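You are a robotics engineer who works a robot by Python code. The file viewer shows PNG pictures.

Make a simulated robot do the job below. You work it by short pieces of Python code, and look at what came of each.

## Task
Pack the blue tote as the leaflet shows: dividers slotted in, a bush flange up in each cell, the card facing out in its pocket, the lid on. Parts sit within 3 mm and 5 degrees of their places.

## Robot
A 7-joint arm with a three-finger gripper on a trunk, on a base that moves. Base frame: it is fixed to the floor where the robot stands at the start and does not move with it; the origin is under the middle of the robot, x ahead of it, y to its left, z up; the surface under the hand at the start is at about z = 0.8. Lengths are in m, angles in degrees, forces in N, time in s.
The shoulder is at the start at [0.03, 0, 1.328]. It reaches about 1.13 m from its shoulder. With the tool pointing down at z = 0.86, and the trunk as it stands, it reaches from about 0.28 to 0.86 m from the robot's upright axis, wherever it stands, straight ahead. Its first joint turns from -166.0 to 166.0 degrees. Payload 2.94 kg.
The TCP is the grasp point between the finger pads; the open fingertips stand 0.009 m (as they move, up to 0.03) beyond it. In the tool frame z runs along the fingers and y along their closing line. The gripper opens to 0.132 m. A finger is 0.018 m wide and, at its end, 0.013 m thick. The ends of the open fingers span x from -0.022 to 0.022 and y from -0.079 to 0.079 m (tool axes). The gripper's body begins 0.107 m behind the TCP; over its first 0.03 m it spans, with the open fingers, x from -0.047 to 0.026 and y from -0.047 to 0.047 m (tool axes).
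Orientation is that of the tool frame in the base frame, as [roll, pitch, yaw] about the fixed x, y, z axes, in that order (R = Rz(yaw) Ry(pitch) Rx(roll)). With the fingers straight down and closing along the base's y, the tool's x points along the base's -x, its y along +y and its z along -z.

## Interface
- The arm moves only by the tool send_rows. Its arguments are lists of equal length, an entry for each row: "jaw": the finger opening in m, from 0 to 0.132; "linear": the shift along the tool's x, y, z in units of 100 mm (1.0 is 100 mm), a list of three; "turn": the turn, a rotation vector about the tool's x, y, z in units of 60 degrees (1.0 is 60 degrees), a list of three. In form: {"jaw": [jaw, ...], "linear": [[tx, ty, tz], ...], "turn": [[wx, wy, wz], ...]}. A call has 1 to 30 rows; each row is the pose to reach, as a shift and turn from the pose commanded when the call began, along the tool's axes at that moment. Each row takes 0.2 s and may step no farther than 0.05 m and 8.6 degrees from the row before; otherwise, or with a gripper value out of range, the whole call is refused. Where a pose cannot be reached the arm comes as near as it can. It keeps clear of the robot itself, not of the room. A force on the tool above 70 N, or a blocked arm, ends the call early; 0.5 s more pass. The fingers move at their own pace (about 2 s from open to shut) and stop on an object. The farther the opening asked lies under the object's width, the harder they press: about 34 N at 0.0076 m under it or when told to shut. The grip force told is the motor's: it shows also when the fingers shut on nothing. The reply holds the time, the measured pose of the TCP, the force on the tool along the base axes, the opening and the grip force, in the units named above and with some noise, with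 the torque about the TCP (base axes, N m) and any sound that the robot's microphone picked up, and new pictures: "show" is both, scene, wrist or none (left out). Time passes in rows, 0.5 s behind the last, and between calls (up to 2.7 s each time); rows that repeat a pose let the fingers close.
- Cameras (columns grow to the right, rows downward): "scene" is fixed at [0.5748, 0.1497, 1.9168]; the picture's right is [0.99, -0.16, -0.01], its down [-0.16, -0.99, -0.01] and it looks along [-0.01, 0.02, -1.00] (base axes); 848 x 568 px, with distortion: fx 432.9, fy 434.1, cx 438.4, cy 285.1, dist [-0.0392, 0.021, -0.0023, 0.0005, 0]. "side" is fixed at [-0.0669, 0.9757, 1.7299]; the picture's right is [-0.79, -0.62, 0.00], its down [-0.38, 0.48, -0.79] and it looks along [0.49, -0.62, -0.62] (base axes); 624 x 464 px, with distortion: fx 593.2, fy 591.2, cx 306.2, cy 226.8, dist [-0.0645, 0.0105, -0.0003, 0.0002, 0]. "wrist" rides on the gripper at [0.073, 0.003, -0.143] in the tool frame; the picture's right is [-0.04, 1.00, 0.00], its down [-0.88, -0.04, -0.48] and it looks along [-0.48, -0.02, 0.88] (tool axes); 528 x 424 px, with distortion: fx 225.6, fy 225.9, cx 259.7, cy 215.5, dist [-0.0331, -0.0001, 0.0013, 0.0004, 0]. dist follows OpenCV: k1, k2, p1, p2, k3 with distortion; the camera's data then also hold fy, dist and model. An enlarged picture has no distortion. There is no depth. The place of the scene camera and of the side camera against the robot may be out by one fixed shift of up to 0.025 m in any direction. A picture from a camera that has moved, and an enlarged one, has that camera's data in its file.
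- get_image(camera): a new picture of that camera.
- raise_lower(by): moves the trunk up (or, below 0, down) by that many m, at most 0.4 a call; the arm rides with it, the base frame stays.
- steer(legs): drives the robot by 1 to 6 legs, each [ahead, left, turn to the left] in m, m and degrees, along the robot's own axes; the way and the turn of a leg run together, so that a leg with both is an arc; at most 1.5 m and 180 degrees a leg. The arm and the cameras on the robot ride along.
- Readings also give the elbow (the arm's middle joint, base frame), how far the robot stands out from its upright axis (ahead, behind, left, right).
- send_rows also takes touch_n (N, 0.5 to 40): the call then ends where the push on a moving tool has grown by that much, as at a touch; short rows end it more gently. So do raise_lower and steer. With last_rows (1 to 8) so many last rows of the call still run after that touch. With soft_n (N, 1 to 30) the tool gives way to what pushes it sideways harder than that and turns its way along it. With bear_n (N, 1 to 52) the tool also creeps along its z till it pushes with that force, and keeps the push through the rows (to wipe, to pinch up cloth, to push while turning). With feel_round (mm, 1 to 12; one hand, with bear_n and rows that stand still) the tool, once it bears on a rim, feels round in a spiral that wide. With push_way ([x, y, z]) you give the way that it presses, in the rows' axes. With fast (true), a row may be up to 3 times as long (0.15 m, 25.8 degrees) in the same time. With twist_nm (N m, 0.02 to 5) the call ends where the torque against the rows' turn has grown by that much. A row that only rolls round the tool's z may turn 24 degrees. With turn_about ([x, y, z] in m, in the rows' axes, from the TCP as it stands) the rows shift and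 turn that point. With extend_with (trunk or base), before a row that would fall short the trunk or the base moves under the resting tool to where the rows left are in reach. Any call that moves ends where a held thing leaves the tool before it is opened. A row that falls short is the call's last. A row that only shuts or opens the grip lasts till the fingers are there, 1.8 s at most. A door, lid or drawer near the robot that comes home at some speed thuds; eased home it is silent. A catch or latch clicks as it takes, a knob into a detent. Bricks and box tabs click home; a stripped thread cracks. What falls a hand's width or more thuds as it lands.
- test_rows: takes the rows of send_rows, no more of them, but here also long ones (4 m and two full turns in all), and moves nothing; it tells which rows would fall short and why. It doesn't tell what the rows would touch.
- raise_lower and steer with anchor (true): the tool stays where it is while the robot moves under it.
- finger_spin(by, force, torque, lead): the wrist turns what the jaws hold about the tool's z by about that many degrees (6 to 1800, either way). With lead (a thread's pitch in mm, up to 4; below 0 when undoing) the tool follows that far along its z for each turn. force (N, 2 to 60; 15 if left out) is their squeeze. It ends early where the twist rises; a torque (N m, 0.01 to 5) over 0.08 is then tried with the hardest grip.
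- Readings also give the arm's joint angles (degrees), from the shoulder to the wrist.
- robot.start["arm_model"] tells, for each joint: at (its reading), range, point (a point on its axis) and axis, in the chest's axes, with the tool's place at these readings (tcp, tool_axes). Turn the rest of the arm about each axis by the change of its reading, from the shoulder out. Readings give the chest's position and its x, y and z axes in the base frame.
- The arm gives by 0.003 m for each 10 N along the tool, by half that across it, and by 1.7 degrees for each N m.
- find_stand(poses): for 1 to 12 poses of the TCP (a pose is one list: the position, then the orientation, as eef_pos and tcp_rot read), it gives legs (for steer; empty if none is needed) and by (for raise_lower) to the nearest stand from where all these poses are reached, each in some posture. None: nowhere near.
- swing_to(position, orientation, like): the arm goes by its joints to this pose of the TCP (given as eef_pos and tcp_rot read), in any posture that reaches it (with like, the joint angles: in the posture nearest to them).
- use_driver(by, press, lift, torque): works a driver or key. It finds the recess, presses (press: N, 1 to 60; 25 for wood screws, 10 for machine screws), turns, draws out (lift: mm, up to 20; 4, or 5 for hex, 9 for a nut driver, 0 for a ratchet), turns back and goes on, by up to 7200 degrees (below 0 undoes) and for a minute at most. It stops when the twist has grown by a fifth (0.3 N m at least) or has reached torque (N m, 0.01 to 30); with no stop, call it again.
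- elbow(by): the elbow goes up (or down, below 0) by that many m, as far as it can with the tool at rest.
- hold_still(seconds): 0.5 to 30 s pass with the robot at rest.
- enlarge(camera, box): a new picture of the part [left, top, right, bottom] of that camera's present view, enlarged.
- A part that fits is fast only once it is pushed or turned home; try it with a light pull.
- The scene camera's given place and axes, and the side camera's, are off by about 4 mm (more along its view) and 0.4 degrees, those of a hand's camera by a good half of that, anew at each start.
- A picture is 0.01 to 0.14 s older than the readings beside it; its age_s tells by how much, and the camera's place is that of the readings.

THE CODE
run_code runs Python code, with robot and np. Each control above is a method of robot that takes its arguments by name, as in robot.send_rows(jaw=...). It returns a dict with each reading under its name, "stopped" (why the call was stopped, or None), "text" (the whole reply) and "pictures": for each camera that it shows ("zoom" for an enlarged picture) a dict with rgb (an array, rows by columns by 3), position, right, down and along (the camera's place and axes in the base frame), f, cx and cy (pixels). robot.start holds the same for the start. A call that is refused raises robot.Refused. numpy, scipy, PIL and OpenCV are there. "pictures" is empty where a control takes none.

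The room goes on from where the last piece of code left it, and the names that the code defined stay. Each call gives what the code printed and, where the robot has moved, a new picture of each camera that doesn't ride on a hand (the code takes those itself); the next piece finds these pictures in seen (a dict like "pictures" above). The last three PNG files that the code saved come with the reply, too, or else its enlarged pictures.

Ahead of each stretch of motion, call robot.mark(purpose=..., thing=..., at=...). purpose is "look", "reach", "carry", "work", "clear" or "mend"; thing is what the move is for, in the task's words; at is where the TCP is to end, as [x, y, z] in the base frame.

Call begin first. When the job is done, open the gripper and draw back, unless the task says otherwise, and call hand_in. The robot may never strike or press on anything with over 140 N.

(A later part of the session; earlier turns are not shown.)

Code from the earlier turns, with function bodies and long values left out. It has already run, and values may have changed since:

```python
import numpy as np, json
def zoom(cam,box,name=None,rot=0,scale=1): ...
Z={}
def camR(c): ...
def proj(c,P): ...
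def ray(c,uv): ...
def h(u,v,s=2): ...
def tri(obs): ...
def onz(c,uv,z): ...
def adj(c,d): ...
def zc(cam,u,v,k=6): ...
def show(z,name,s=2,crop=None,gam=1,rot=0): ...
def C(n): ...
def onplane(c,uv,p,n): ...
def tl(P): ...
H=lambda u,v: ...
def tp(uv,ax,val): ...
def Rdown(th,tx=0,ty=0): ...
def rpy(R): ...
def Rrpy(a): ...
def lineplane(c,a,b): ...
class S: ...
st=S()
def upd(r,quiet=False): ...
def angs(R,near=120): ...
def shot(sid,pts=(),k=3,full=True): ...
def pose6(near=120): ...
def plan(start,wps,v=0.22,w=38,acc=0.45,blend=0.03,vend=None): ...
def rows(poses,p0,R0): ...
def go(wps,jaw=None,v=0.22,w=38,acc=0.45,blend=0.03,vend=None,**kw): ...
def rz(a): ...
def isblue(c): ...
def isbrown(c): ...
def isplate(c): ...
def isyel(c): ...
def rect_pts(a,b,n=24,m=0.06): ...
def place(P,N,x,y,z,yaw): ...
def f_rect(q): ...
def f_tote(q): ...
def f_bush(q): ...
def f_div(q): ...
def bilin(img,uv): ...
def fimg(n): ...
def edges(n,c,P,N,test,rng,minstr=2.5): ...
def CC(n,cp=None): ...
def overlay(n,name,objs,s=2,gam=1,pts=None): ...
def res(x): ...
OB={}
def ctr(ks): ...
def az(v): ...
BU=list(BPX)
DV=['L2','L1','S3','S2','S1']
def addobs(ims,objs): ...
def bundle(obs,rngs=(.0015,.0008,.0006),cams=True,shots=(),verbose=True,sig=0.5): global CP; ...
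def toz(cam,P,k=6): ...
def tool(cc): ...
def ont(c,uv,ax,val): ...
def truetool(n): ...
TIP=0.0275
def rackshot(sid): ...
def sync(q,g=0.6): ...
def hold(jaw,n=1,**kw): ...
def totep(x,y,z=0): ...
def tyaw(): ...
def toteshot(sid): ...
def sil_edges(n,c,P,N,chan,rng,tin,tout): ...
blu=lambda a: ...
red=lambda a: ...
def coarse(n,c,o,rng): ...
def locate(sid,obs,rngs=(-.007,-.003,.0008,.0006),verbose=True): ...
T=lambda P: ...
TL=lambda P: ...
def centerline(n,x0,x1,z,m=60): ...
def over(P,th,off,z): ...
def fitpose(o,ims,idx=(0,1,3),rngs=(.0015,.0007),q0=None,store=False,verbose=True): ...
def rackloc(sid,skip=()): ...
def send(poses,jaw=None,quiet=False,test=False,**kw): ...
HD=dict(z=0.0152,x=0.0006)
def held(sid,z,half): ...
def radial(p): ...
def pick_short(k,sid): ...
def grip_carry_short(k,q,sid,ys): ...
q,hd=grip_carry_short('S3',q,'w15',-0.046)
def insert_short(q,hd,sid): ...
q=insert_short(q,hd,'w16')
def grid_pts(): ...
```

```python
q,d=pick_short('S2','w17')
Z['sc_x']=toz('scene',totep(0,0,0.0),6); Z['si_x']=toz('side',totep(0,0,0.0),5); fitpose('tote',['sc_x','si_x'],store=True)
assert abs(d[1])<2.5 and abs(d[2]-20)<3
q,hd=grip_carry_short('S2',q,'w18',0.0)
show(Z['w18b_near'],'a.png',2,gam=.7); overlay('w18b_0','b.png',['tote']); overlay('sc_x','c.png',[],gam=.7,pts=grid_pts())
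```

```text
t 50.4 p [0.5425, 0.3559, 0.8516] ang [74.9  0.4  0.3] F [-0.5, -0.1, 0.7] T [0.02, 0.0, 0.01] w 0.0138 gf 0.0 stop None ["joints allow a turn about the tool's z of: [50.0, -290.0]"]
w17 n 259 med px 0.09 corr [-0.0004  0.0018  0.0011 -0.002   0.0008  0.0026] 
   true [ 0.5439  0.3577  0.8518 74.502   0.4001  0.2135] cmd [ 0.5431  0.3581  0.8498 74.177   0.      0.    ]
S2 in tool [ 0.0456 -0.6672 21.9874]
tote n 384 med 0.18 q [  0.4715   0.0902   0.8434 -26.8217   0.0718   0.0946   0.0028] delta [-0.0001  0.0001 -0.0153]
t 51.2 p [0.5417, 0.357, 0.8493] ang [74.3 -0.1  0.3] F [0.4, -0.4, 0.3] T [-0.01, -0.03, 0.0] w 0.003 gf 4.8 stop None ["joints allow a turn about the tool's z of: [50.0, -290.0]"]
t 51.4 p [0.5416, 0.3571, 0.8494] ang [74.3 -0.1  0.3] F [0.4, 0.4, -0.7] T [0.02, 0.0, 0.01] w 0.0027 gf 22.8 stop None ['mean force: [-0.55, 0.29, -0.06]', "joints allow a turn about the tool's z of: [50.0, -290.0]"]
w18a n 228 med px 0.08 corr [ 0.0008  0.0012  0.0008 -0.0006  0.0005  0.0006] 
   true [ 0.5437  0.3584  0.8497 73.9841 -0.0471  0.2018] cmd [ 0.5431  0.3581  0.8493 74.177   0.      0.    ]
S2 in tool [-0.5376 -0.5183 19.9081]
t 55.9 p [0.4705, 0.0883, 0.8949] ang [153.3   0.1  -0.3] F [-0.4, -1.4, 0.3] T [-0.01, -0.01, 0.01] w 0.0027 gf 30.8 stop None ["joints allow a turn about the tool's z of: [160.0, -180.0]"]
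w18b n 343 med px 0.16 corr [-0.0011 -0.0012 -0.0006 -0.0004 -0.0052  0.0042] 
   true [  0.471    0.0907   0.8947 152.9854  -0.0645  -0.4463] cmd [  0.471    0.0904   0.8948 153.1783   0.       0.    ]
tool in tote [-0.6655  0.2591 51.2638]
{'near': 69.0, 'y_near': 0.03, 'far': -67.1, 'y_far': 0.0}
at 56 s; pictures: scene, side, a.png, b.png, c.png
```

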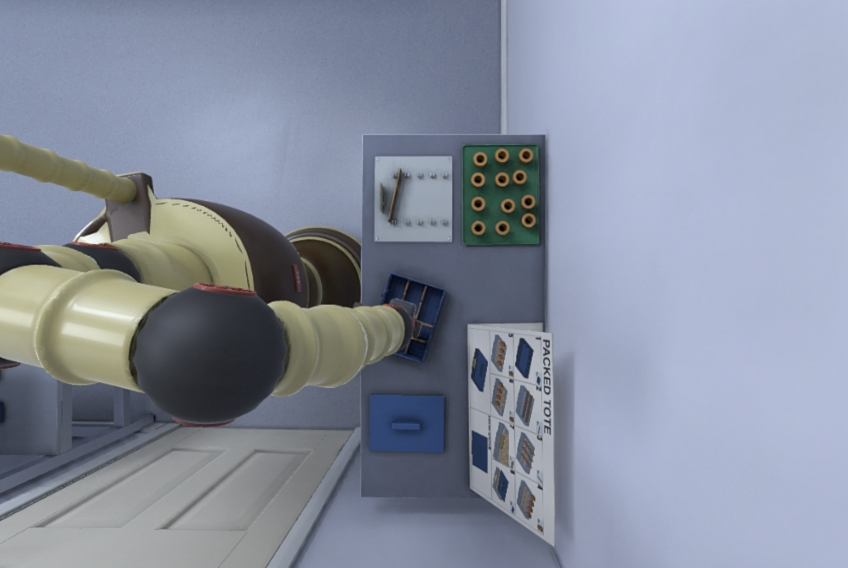

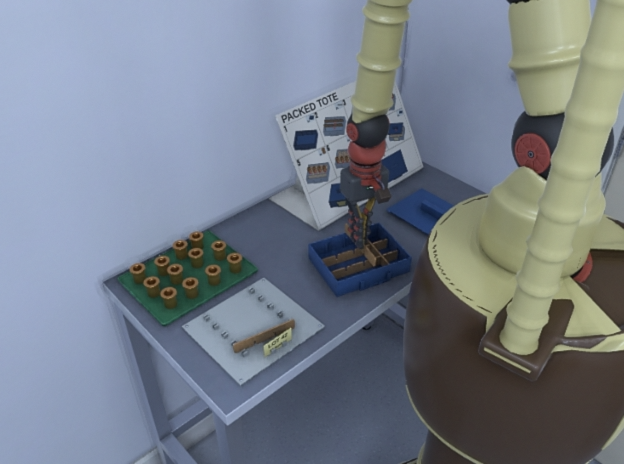

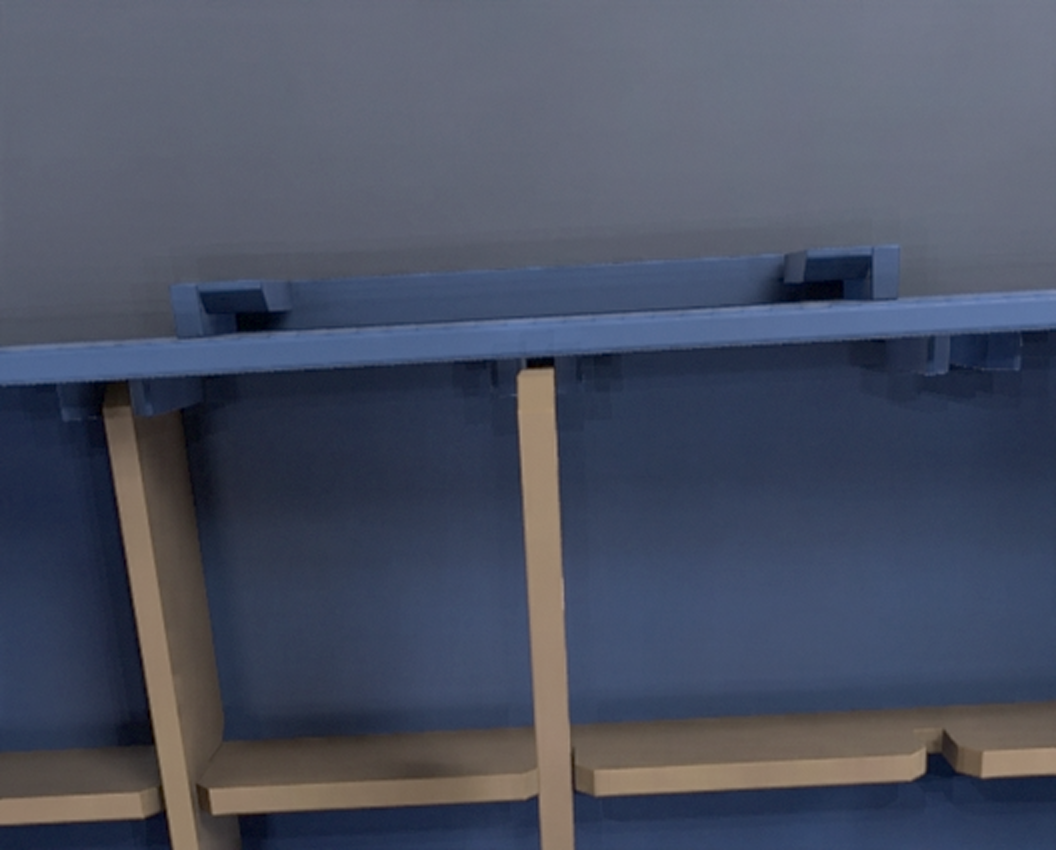

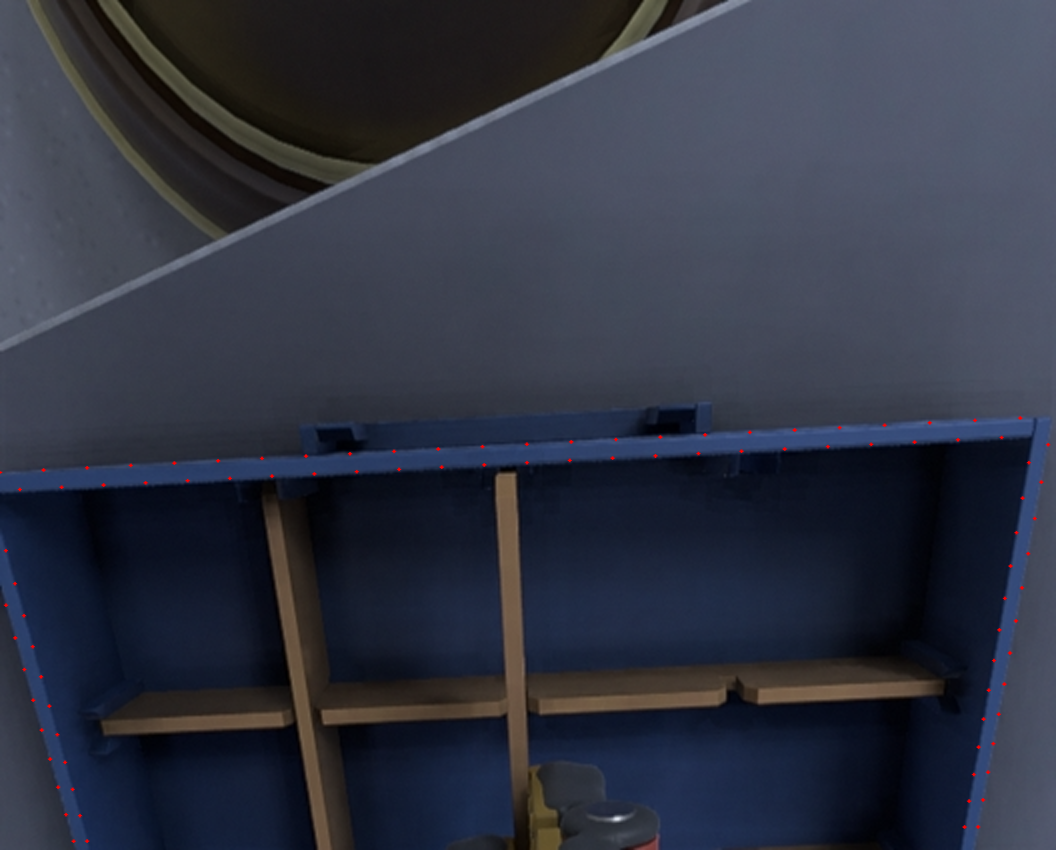

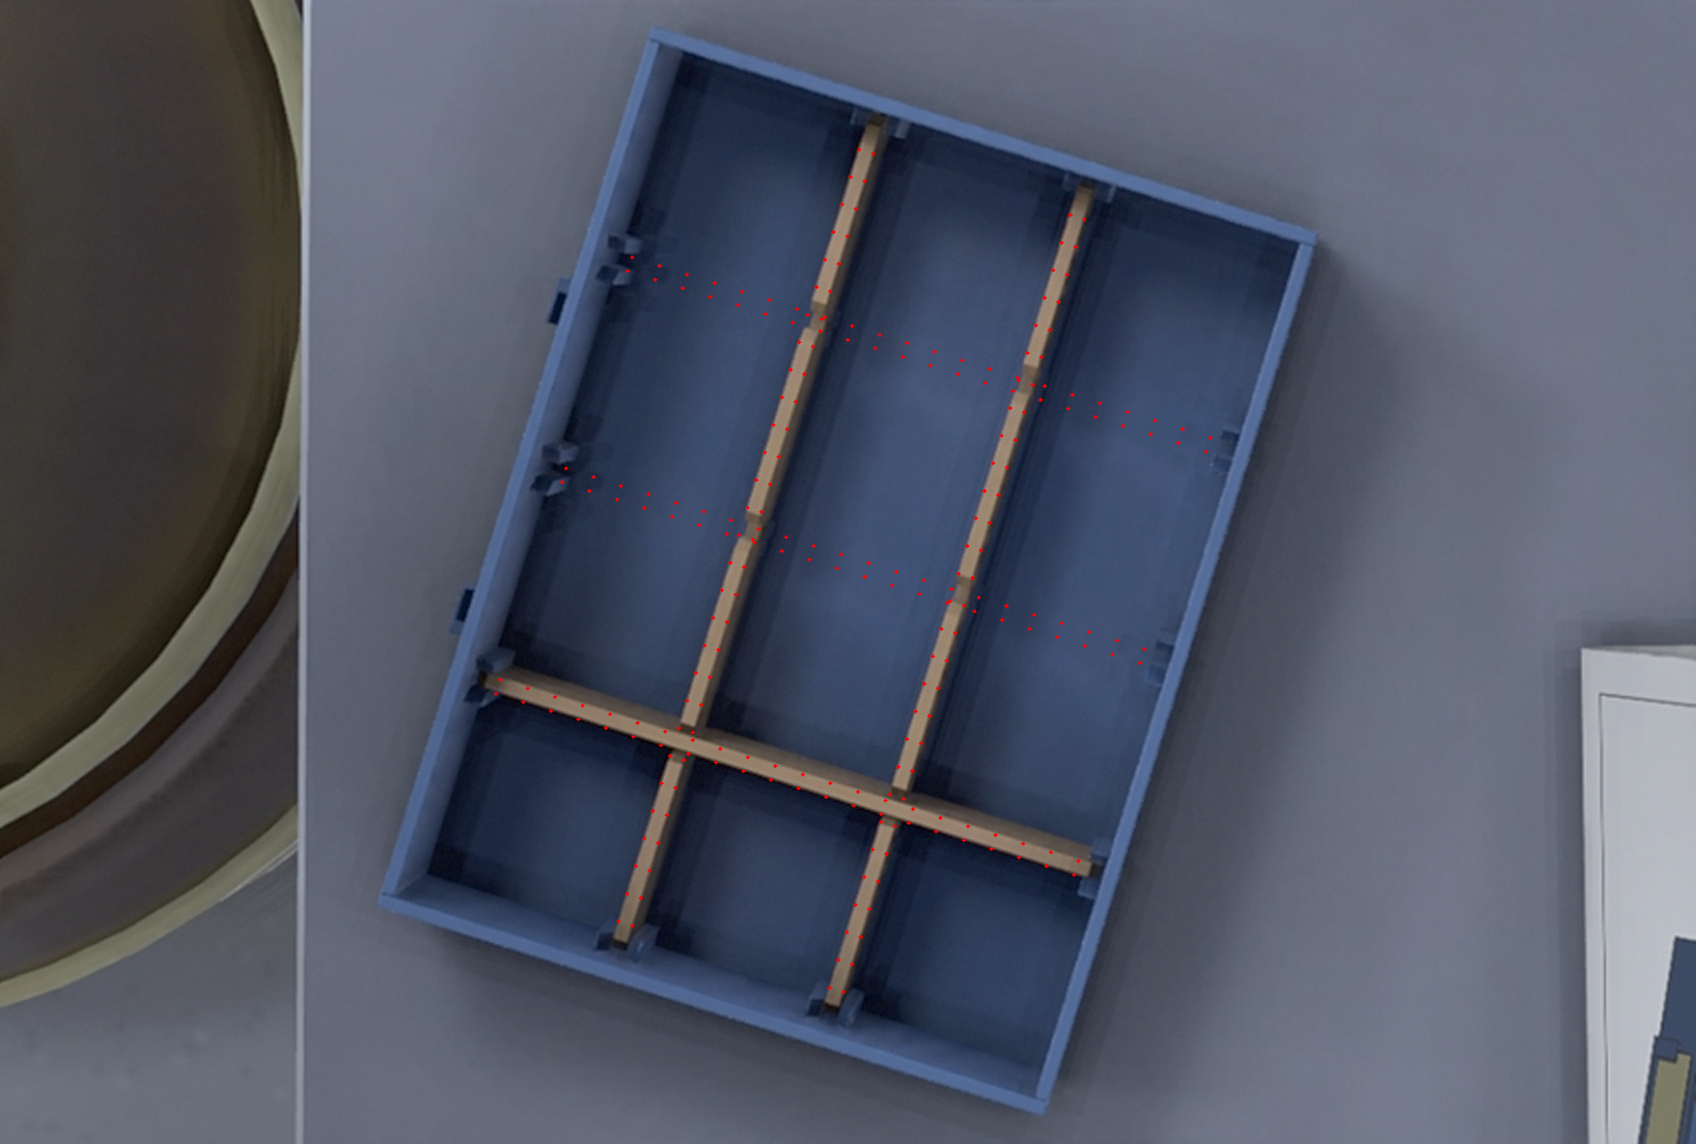

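```python
hd['near']=67.7
def insert_short(q,hd,sid,g=0.5):
    sync(q,g); xo=(0.8*(hd['near']-68.0)+0.2*(hd['far']+65.4))/1000; yo=(hd['y_near']+hd['y_far'])/2000
    b=over(totep(0,HD['ys']),tyaw()+180,(xo,yo),OB['tote']['q'][2]-0.0137+TIP+0.001); b[:3]-=radial(b)*0.0003
    a=b.copy(); a[2]=st.c[2]-0.004
    robot.mark(purpose='carry',thing='short divider',at=[float(x) for x in b[:3]])
    r=go([a,b],v=0.024,w=10,acc=0.1,blend=0.002,touch_n=8)
    Z['si_x']=toz('side',totep(0,0,0.0),5); fitpose('tote',['si_x'],store=True)
    ob=toteshot(sid); q=locate(sid,ob); print('tool in tote',TL(q[:3]))
    return q
q=insert_short(q,hd,'w19')
if TL(q[:3])[2]<17:
    sync(q,0.5); robot.mark(purpose='clear',thing='short divider',at=[float(x) for x in st.c[:3]]); hold(0.014)
Z['si_x']=toz('side',totep(0,0,0.0),6); overlay('si_x','c.png',[],gam=.7,pts=grid_pts())
```

```text
t 58.1 p [0.4682, 0.0879, 0.8583] ang [153.6   0.2   0.1] F [-0.3, 0.8, 0.1] T [-0.03, 0.0, 0.02] w 0.0027 gf 31.4 stop None ["joints allow a turn about the tool's z of: [320.0, -340.0]"]
tote n 176 med 0.15 q [  0.4715   0.0902   0.8434 -26.7883   0.0718   0.0946   0.0028] delta [-0.      0.      0.0334]
w19 n 259 med px 0.23 corr [-0.0005 -0.0001 -0.      0.0005 -0.0045  0.0025] 
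   true [  0.4705   0.0905   0.8575 153.2716   0.0707   0.0059] cmd [  0.4707   0.0905   0.8582 153.1783   0.       0.    ]
tool in tote [-1.0058 -0.1126 14.0932]
t 59.1 p [0.4705, 0.0886, 0.8593] ang [153.5   0.1   0.2] F [-0.2, -0.3, 0.0] T [-0.01, -0.03, 0.0] w 0.014 gf 0.1 stop None ['mean force: [0.3, 0.07, 0.07]', "joints allow a turn about the tool's z of: [320.0, -340.0]"]
at 59 s; pictures: scene, side, c.png
```

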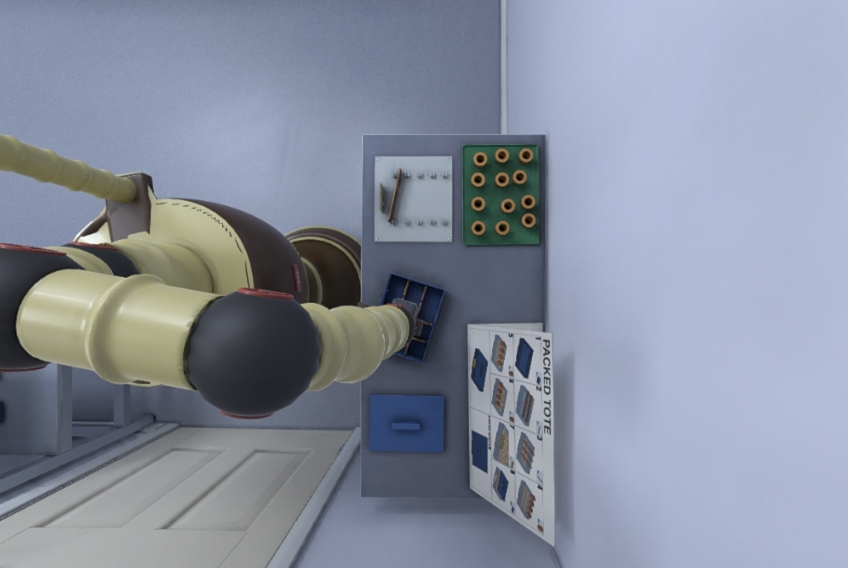

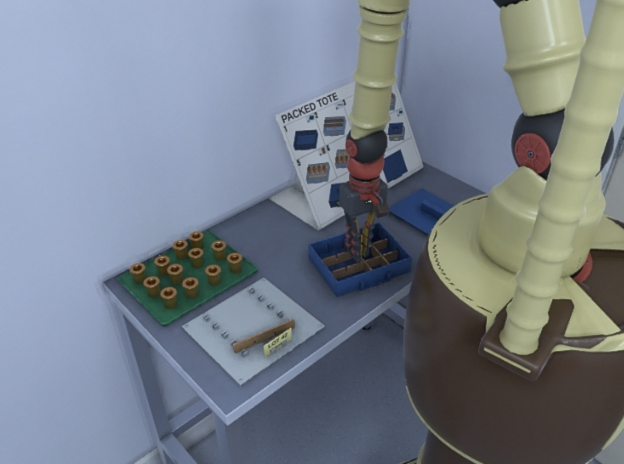

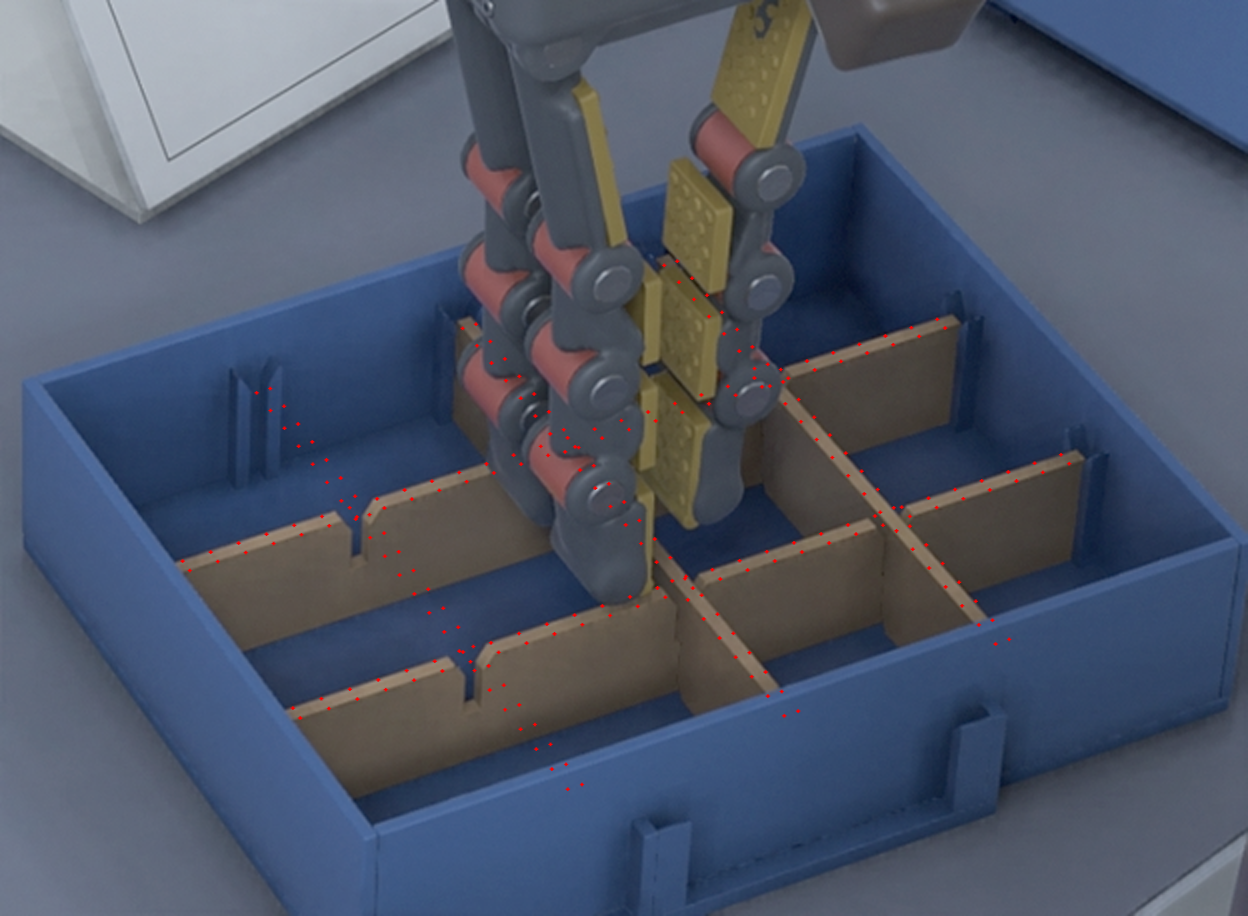

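```python
q,d=pick_short('S1','w20')
Z['sc_x']=toz('scene',totep(0,0,0.0),6); Z['si_x']=toz('side',totep(0,0,0.0),5); fitpose('tote',['sc_x','si_x'],store=True)
assert abs(d[1])<2.5 and abs(d[2]-20)<3
q,hd=grip_carry_short('S1',q,'w21',0.046)
show(Z['w21b_near'],'a.png',2,gam=.7); overlay('w21b_0','b.png',['tote']); show(Z['w20_1'],'c.png',2)
```

```text
t 63.9 p [0.4888, 0.3957, 0.8511] ang [68.5  0.3  0. ] F [0.2, 0.1, -0.3] T [0.01, -0.03, 0.0] w 0.014 gf 0.1 stop None ["joints allow a turn about the tool's z of: [40.0, -300.0]"]
w20 n 100 med px 0.08 corr [-0.0007  0.002   0.0006 -0.0037  0.0009  0.0002] 
   true [ 0.4912  0.3969  0.8509 68.0157  0.1995  0.0693] cmd [ 0.4909  0.3975  0.8498 67.8602  0.      0.    ]
S1 in tool [ 0.4275 -0.3843 21.0714]
tote n 384 med 0.18 q [  0.4713   0.0903   0.8434 -26.8209   0.0718   0.0946   0.0028] delta [-0.0002  0.0001 -0.0326]
t 64.6 p [0.488, 0.3956, 0.8501] ang [68.5  0.3 -0.1] F [0.6, 0.0, 0.3] T [0.02, -0.02, -0.01] w 0.0033 gf 10.6 stop None ["joints allow a turn about the tool's z of: [30.0, -310.0]"]
t 64.9 p [0.4881, 0.3957, 0.8501] ang [68.5  0.3 -0.1] F [0.8, 0.1, -0.5] T [-0.01, 0.02, 0.0] w 0.0024 gf 30.1 stop None ['mean force: [0.14, 0.31, 0.03]', "joints allow a turn about the tool's z of: [30.0, -310.0]"]
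w21a n 69 med px 0.04 corr [-0.002   0.0017  0.0004 -0.0011 -0.0037  0.0017] 
   true [ 0.4907  0.3971  0.8499 68.0211  0.0269  0.0695] cmd [ 0.4909  0.3975  0.8493 67.8602  0.      0.    ]
S1 in tool [ 0.4565  0.0821 20.1117]
t 69.4 p [0.4899, 0.1293, 0.8956] ang [153.4  -0.1  -0.2] F [-0.9, 0.6, 0.1] T [0.02, -0.02, 0.03] w 0.0024 gf 31.1 stop None ["joints allow a turn about the tool's z of: [150.0, -190.0]"]
w21b n 276 med px 0.2 corr [-0.0004 -0.0007  0.0009 -0.0013 -0.0042  0.0011] 
   true [  0.4905   0.1324   0.8957 152.9295  -0.1086  -0.3416] cmd [  0.4924   0.1311   0.895  153.1791   0.       0.    ]
tool in tote [-1.8395 46.2342 52.2921]
{'near': 68.9, 'y_near': 0.11, 'far': -65.5, 'y_far': 0.04}
at 69 s; pictures: scene, side, a.png, b.png, c.png
```

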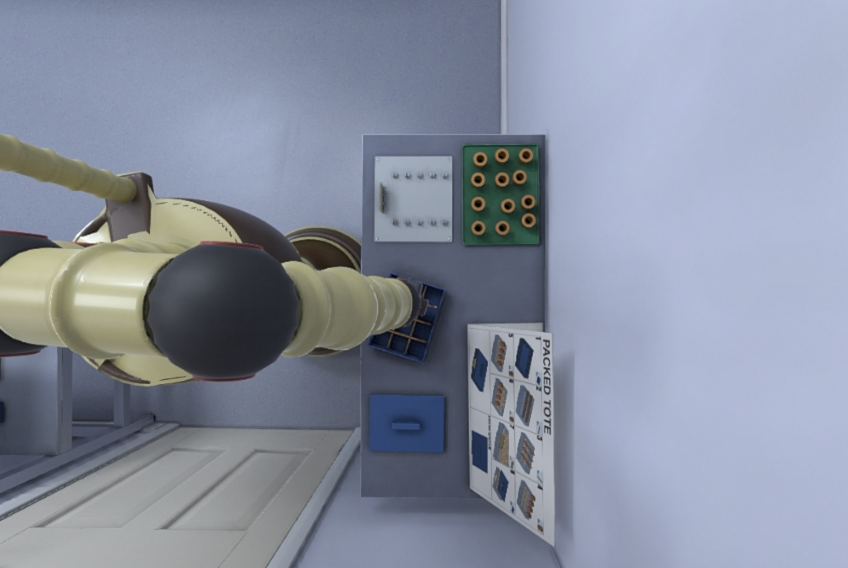

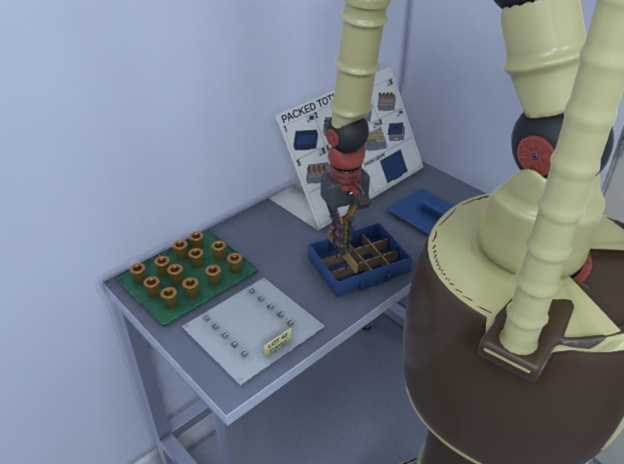

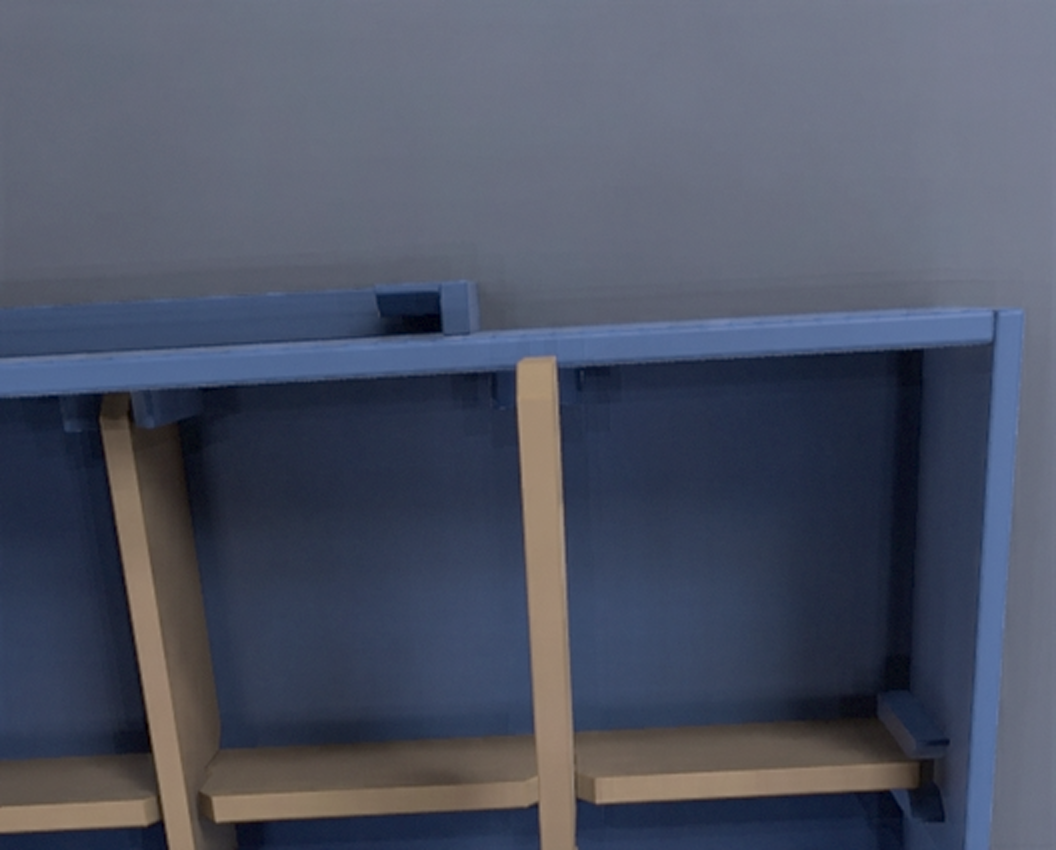

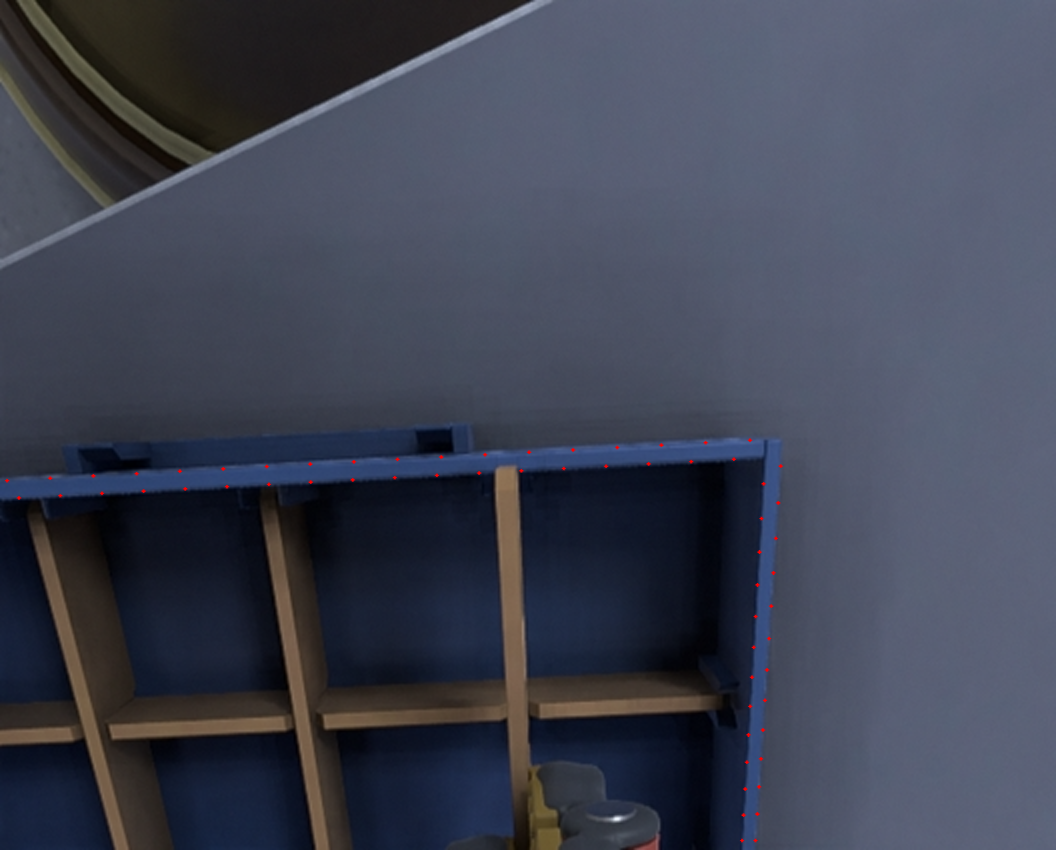

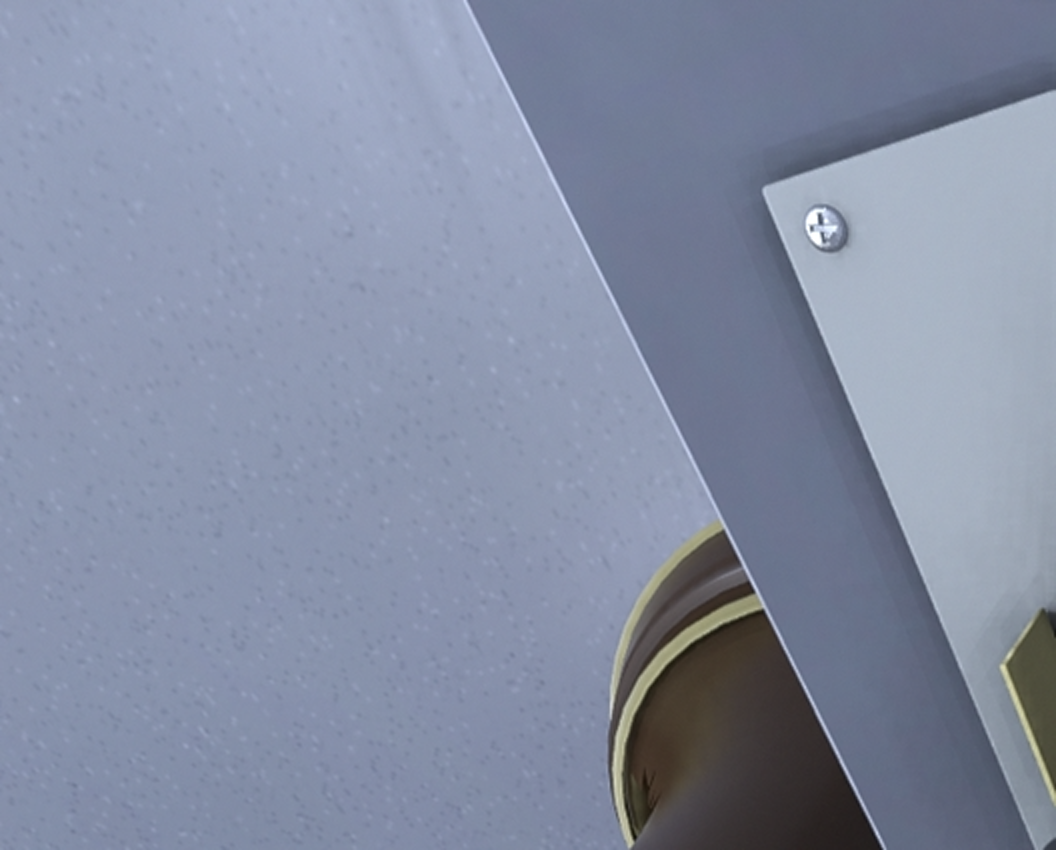

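```python
q=insert_short(q,hd,'w22',g=0.65)
if TL(q[:3])[2]<17:
    sync(q,0.5); robot.mark(purpose='clear',thing='short divider',at=[float(x) for x in st.c[:3]]); hold(0.014)
Z['si_x']=toz('side',totep(0,0,0.0),6); overlay('si_x','c.png',[],gam=.7,pts=grid_pts())
Z['sc_bA']=zc('scene',502,172); Z['sc_bB']=zc('scene',502,215); Z['si_bA']=zc('side',165,278); Z['si_bB']=zc('side',210,260)
for k in BU: 
    qq=fitpose(k,['sc_bA','sc_bB','si_bA','si_bB'],idx=(0,1),verbose=False); print(k,np.round((qq-OB[k]['q'])[:2]*1000,2),end='; ')
show(Z['si_bA'],'a.png',5,crop=(150,200,450,458))
```

```text
t 71.8 p [0.4918, 0.13, 0.8584] ang [153.6   0.1   0.2] F [-0.5, 0.6, 0.4] T [-0.02, 0.02, 0.0] w 0.0024 gf 30.8 stop None ["joints allow a turn about the tool's z of: [320.0, -350.0]"]
tote n 175 med 0.18 q [  0.4716   0.0907   0.8434 -26.7273   0.0718   0.0946   0.0028] delta [0.0003 0.0004 0.0936]
w22 n 238 med px 0.2 corr [-0.0002 -0.0007 -0.0003 -0.0011 -0.0051  0.0011] 
   true [  0.4926   0.1314   0.8587 153.2657   0.0055  -0.0028] cmd [  0.4923   0.131    0.8582 153.1791   0.       0.    ]
tool in tote [ 0.4122 45.7916 15.2989]
t 73.0 p [0.4918, 0.1302, 0.8583] ang [153.6   0.2   0.2] F [-0.2, 0.0, 0.7] T [0.01, -0.02, 0.0] w 0.0139 gf 0.0 stop None ['mean force: [0.06, -0.3, 0.98]', "joints allow a turn about the tool's z of: [320.0, -350.0]"]
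b00 [0.02 0.02]; b10 [-0.02  0.06]; b20 [0.01 0.  ]; b01 [0.02 0.01]; b11 [0.   0.01]; b21 [-0.    0.01]; b02 [-0.02 -0.  ]; b12 [-0.01 -0.01]; b22 [0. 0.]; b03 [-0.05 -0.03]; b13 [-0.01 -0.03]; b23 [-0.01  0.  ];
at 73 s; pictures: scene, side, c.png, a.png
```

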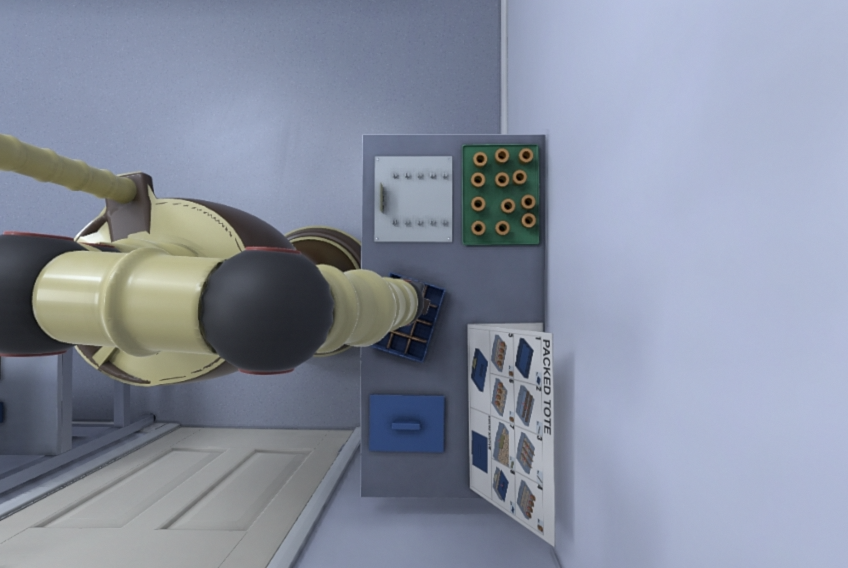

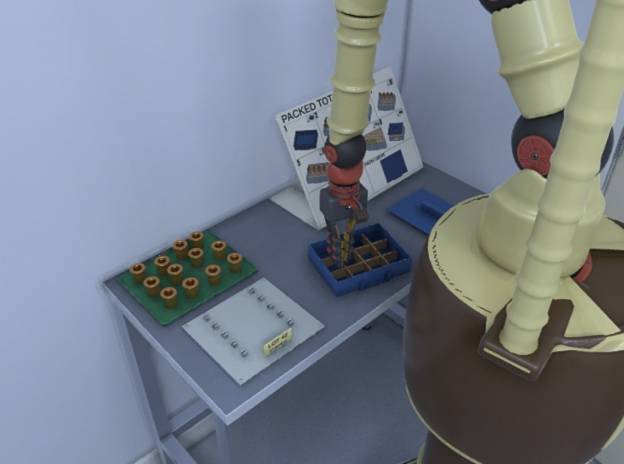

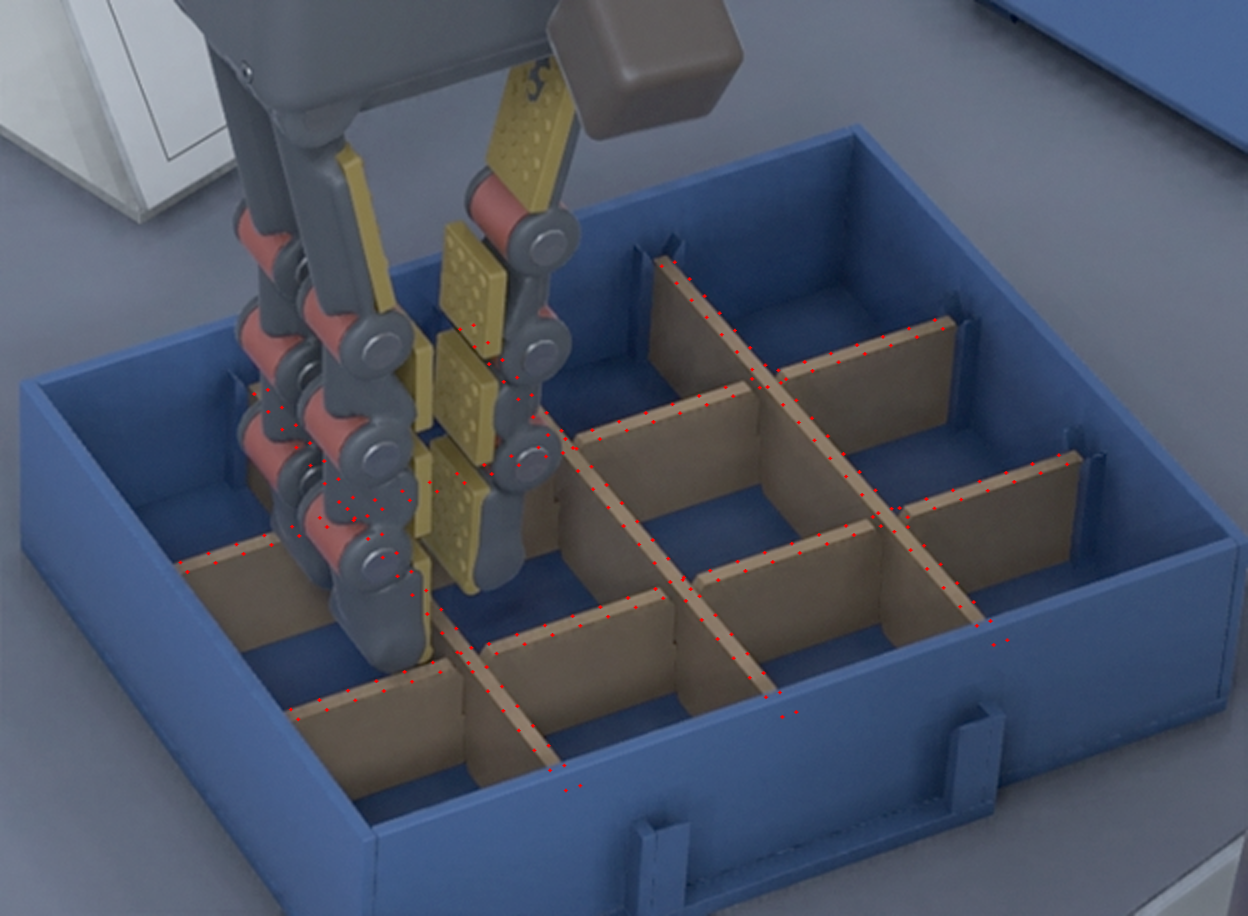

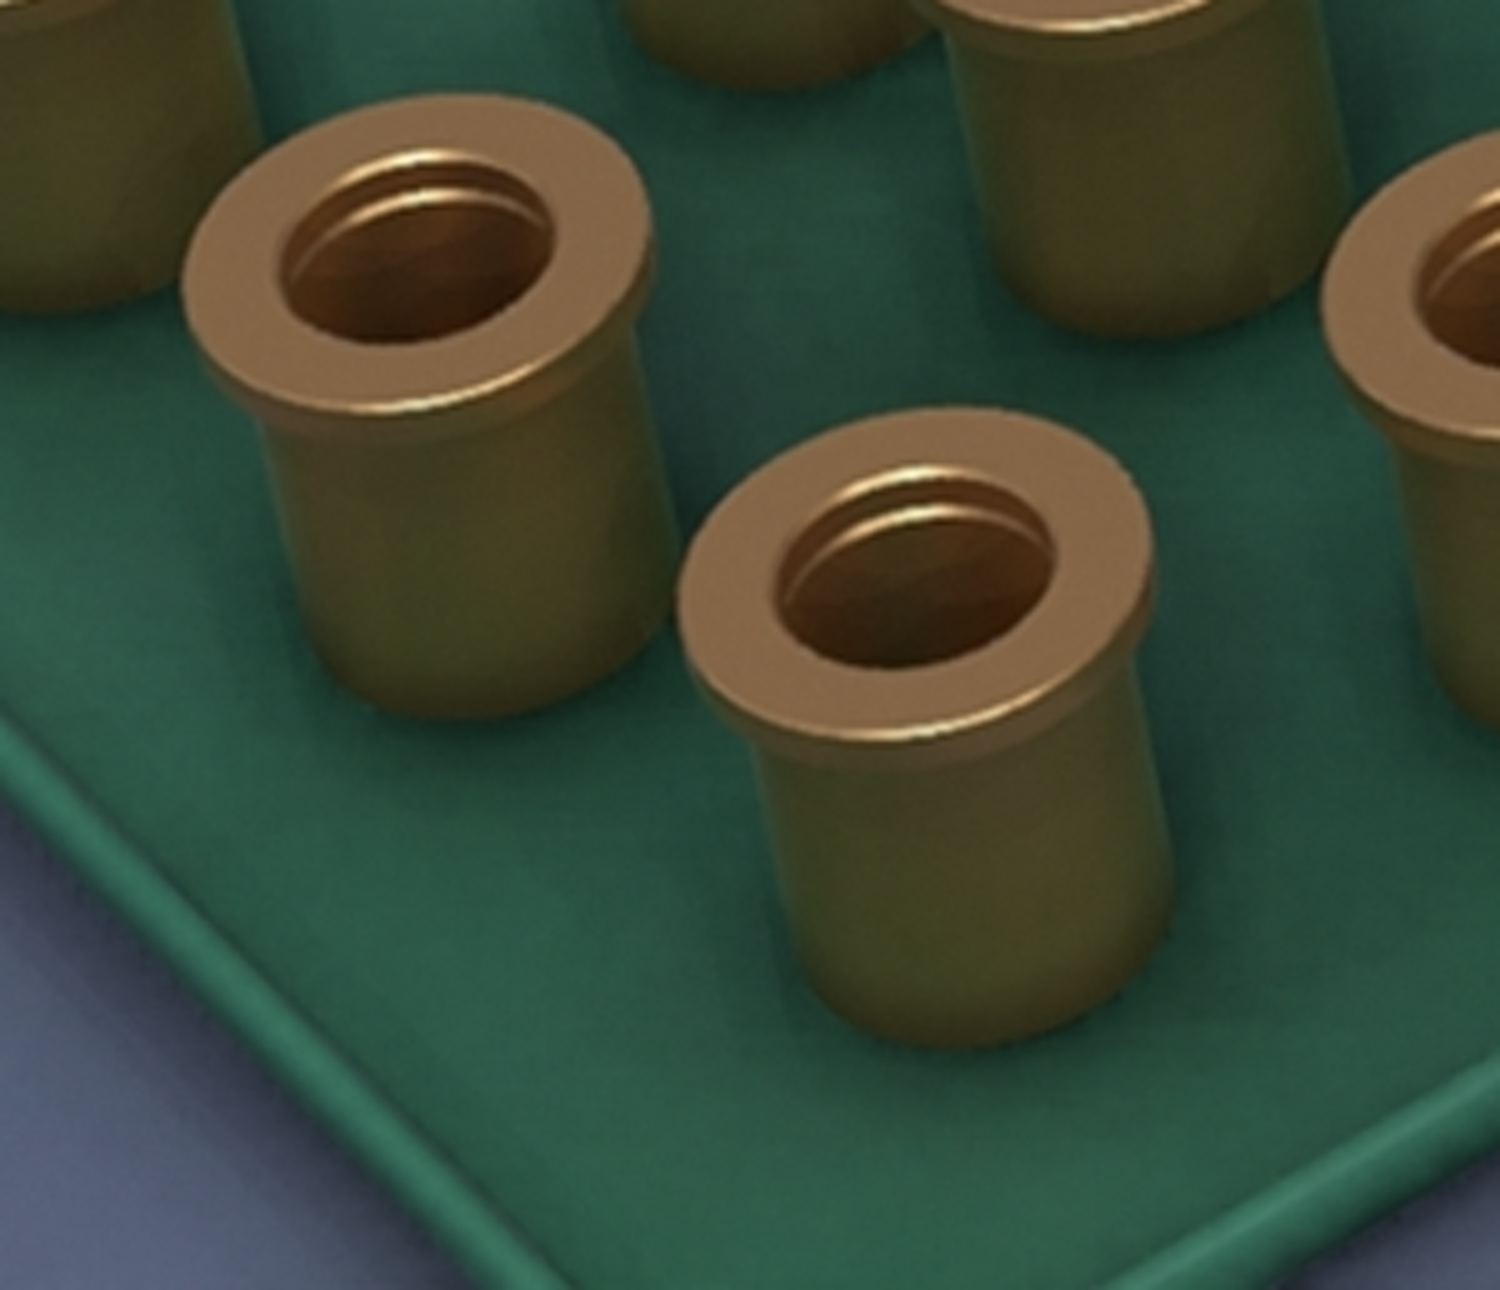

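```python
c=CC('si_bA'); b=OB['b00']['q']
def low(z,r):
    t=np.linspace(0,2*np.pi,720); uv=proj(c,np.c_[b[0]+r*np.cos(t),b[1]+r*np.sin(t),z+0*t]); return uv[:,1].max()
vb=200+h(0,1047,5)[1]; vf=200+h(0,770,5)[1]
zs=np.arange(.795,.842,.0001)
print('bottom z',zs[np.argmin([abs(low(z,.0138)-vb) for z in zs])],'flange underside',zs[np.argmin([abs(low(z,.0169)-vf) for z in zs])])
n1,d1=lineplane(CC('sc_wall'),(346,5),(345,495)); n2,d2=lineplane(CC('si_wall'),h(592,914),h(700,838))
Wp=np.linalg.solve(np.array([n1,n2,[0,1,0]]),[d1,d2,0.5]); ex=rz(-9.77)[:,0]
TB=tri([(CC('sc_wall'),(510,505)),(CC('si_wall'),h(496,203))])[0]; print('wall',Wp,Wp@ex,'table edge',TB,TB@ex)
WALL=Wp@ex
print({k:round((WALL-OB[k]['q'][:3]@ex)*1000,1) for k in BU})
def clear(k,th,others,w=0.042):
    R=Rdown(th); m=1
    for o in others:
        d=(OB[o]['q'][:3]-OB[k]['q'][:3])@R
        for hx,y0,y1 in((.0095,-w/2-.013,-w/2),(.0225,w/2,w/2+.013)):
            m=min(m,np.hypot(max(abs(d[0])-hx,0),max(y0-d[1],d[1]-y1,0))-.017)
    return m*1000
order=['b03','b02','b13','b12','b01','b00','b10','b11','b21','b20','b22','b23']
ths=list(range(60,271,10)); print('    ',ths)
for i,k in enumerate(order): print(k,[int(min(clear(k,t,order[i+1:]),99)) for t in ths])
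```

```text
bottom z 0.804799999999999 flange underside 0.8363999999999955
wall [0.9044 0.5    0.1039] 0.8064840655741387 table edge [0.8975 0.491  0.7976] 0.8011749426686878
{'b00': np.float64(176.1), 'b10': np.float64(122.2), 'b20': np.float64(62.5), 'b01': np.float64(181.5), 'b11': np.float64(121.7), 'b21': np.float64(78.2), 'b02': np.float64(181.0), 'b12': np.float64(107.0), 'b22': np.float64(57.0), 'b03': np.float64(180.5), 'b13': np.float64(120.6), 'b23': np.float64(56.1)}
     [60, 70, 80, 90, 100, 110, 120, 130, 140, 150, 160, 170, 180, 190, 200, 210, 220, 230, 240, 250, 260, 270]
b03 [4, 7, 8, 8, 5, 2, 2, 3, 2, 4, 7, 8, 8, 5, 2, 2, 6, 10, 7, 7, 8, 8]
b02 [20, 22, 23, 21, 16, 12, 7, 3, 2, 4, 7, 8, 8, 5, 2, 2, 6, 11, 16, 20, 23, 21]
b13 [9, 10, 13, 11, 7, 1, -1, 0, 3, 4, 5, 3, 0, -1, 0, 5, 10, 14, 19, 16, 14, 15]
b12 [-6, -3, -1, 0, 0, -2, -5, -6, -1, 3, 8, 12, 15, 14, 11, 9, 9, 7, 2, 0, 0, 0]
b01 [4, 7, 8, 8, 5, 2, -3, -6, -3, -1, 0, 0, -1, -4, -6, -2, 3, 7, 7, 7, 8, 8]
b00 [-2, 0, 2, 3, 2, 0, -2, -2, 2, 7, 12, 16, 21, 23, 22, 20, 15, 9, 5, 2, 2, 3]
b10 [4, 7, 8, 7, 5, 2, 2, 6, 10, 7, 7, 8, 8, 7, 9, 13, 14, 10, 7, 7, 8, 7]
b11 [-12, -9, -7, -7, -7, -10, -13, -10, -5, 0, 3, 8, 13, 18, 14, 10, 6, 0, -4, -8, -7, -7]
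b21 [11, 17, 15, 11, 6, 0, -1, 0, 3, 5, 5, 3, 0, -1, 1, 7, 11, 15, 20, 25, 27, 24]
b20 [67, 73, 77, 81, 83, 78, 72, 68, 65, 63, 63, 64, 63, 63, 64, 66, 70, 74, 80, 84, 79, 75]
b22 [3, 8, 13, 19, 17, 13, 9, 3, -1, -5, -5, -5, -5, -6, -2, 2, 7, 12, 16, 20, 15, 9]
b23 [99, 99, 99, 99, 99, 99, 99, 99, 99, 99, 99, 99, 99, 99, 99, 99, 99, 99, 99, 99, 99, 99]
at 73 s; pictures: none, as the robot has not moved
```

```python
ths=list(range(70,201,10))
CL={(k,t,o):clear(k,t,[o]) for k in BU for t in ths for o in BU if o!=k}
import functools
@functools.lru_cache(None)
def best(rem,t0):
    if not rem: return abs(t0-80),()
    out=(1e9,())
    for k in rem:
        rest=tuple(o for o in rem if o!=k)
        for t in ths:
            if k in('b20','b22','b23') and t not in(80,170): continue
            cl=min([CL[k,t,o] for o in rest]+[12])
            if cl<6: continue
            c,pth=best(rest,t); c+=abs(t-t0)+(12-cl)*1.5+(0.3*len(rest) if k[1]=='2' else 0)
            if c<out[0]: out=(c,((k,t,round(cl,1)),)+pth)
    return out
c_,SEQ=best(tuple(BU),153); print(c_,SEQ)
```

```text
159.24145473112017 (('b10', 170, np.float64(8.8)), ('b11', 180, 12), ('b12', 190, np.float64(8.2)), ('b13', 150, 12), ('b00', 80, 12), ('b01', 80, 12), ('b02', 80, 12), ('b03', 80, 12), ('b20', 80, 12), ('b21', 80, 12), ('b22', 80, 12), ('b23', 80, 12))
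at 73 s; pictures: none, as the robot has not moved
```

```python
SEQ=[(k,t) for k,t,_ in SEQ]; CELLS=[(x,y) for x in(.046,0,-.046) for y in(-.069,-.023,.023,.069)]
TIPB=0.030; WB=0.042
def trayloc(sid,skip=(),verbose=True):
    shot(sid,full=False)
    for i,(u,v,k) in enumerate([(260,150,2.5),(110,130,2.2),(410,130,2.2),(258,195,4)]): Z[f'{sid}_{i}']=zc('wrist',u,v,k)
    ob=[(f'{sid}_{i}',o) for i in range(4) for o in BU+['plate'] if o not in skip]
    return locate(sid,ob,rngs=(-.004,-.002,.0008,.0006),verbose=verbose)
k,th=SEQ[0]; B=OB[k]['q']
hov=np.r_[B[:2],B[2]+TIPB+0.005,th,0,0]
up=st.c.copy(); up[2]=0.905; mid=hov.copy(); mid[2]=0.905
robot.mark(purpose='reach',thing='bush',at=[float(x) for x in hov[:3]])
P=np.vstack([plan(st.c,[up,mid,hov],blend=[(0.025,0.06),(0.06,0.02)],acc=0.35,vend=0.15),hov])
send(P,[0.014]*2+[WB]*(len(P)-2))
q=trayloc('w23'); print('bush in tool',(B[:3]-q[:3])@Rdown(*q[3:])*1000)
overlay('w23_3','a.png',BU,s=2.5); Z['si_f3']=toz('side',q[:3]-[0,0,.02]); show(Z['si_f3'],'b.png',2.5)
Z['sc_x']=toz('scene',totep(0,0,0.0),6); Z['si_x']=toz('side',totep(0,0,0.0),5); fitpose('tote',['sc_x','si_x'],store=True); overlay('sc_x','c.png',[],gam=.7,pts=grid_pts())
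```

```text
t 76.7 p [0.7692, 0.4456, 0.8724] ang [170.4  -0.1   0.2] F [0.5, 0.0, 0.3] T [0.01, 0.02, 0.03] w 0.0419 gf 0.0 stop None ["joints allow a turn about the tool's z of: [140.0, -200.0]"]
w23 n 394 med px 0.17 corr [ 0.0013 -0.0026  0.0002 -0.0026 -0.0013 -0.0005] 
   true [  0.7705   0.4459   0.8726 169.962   -0.0214   0.1855] cmd [  0.7711   0.4458   0.8747 170.       0.       0.    ]
bush in tool [-0.7452  0.0283 32.8611]
tote n 384 med 0.18 q [  0.4714   0.0908   0.8434 -26.7358   0.0718   0.0946   0.0028] delta [-0.0002  0.0001 -0.0086]
at 77 s; pictures: scene, side, a.png, b.png, c.png
```

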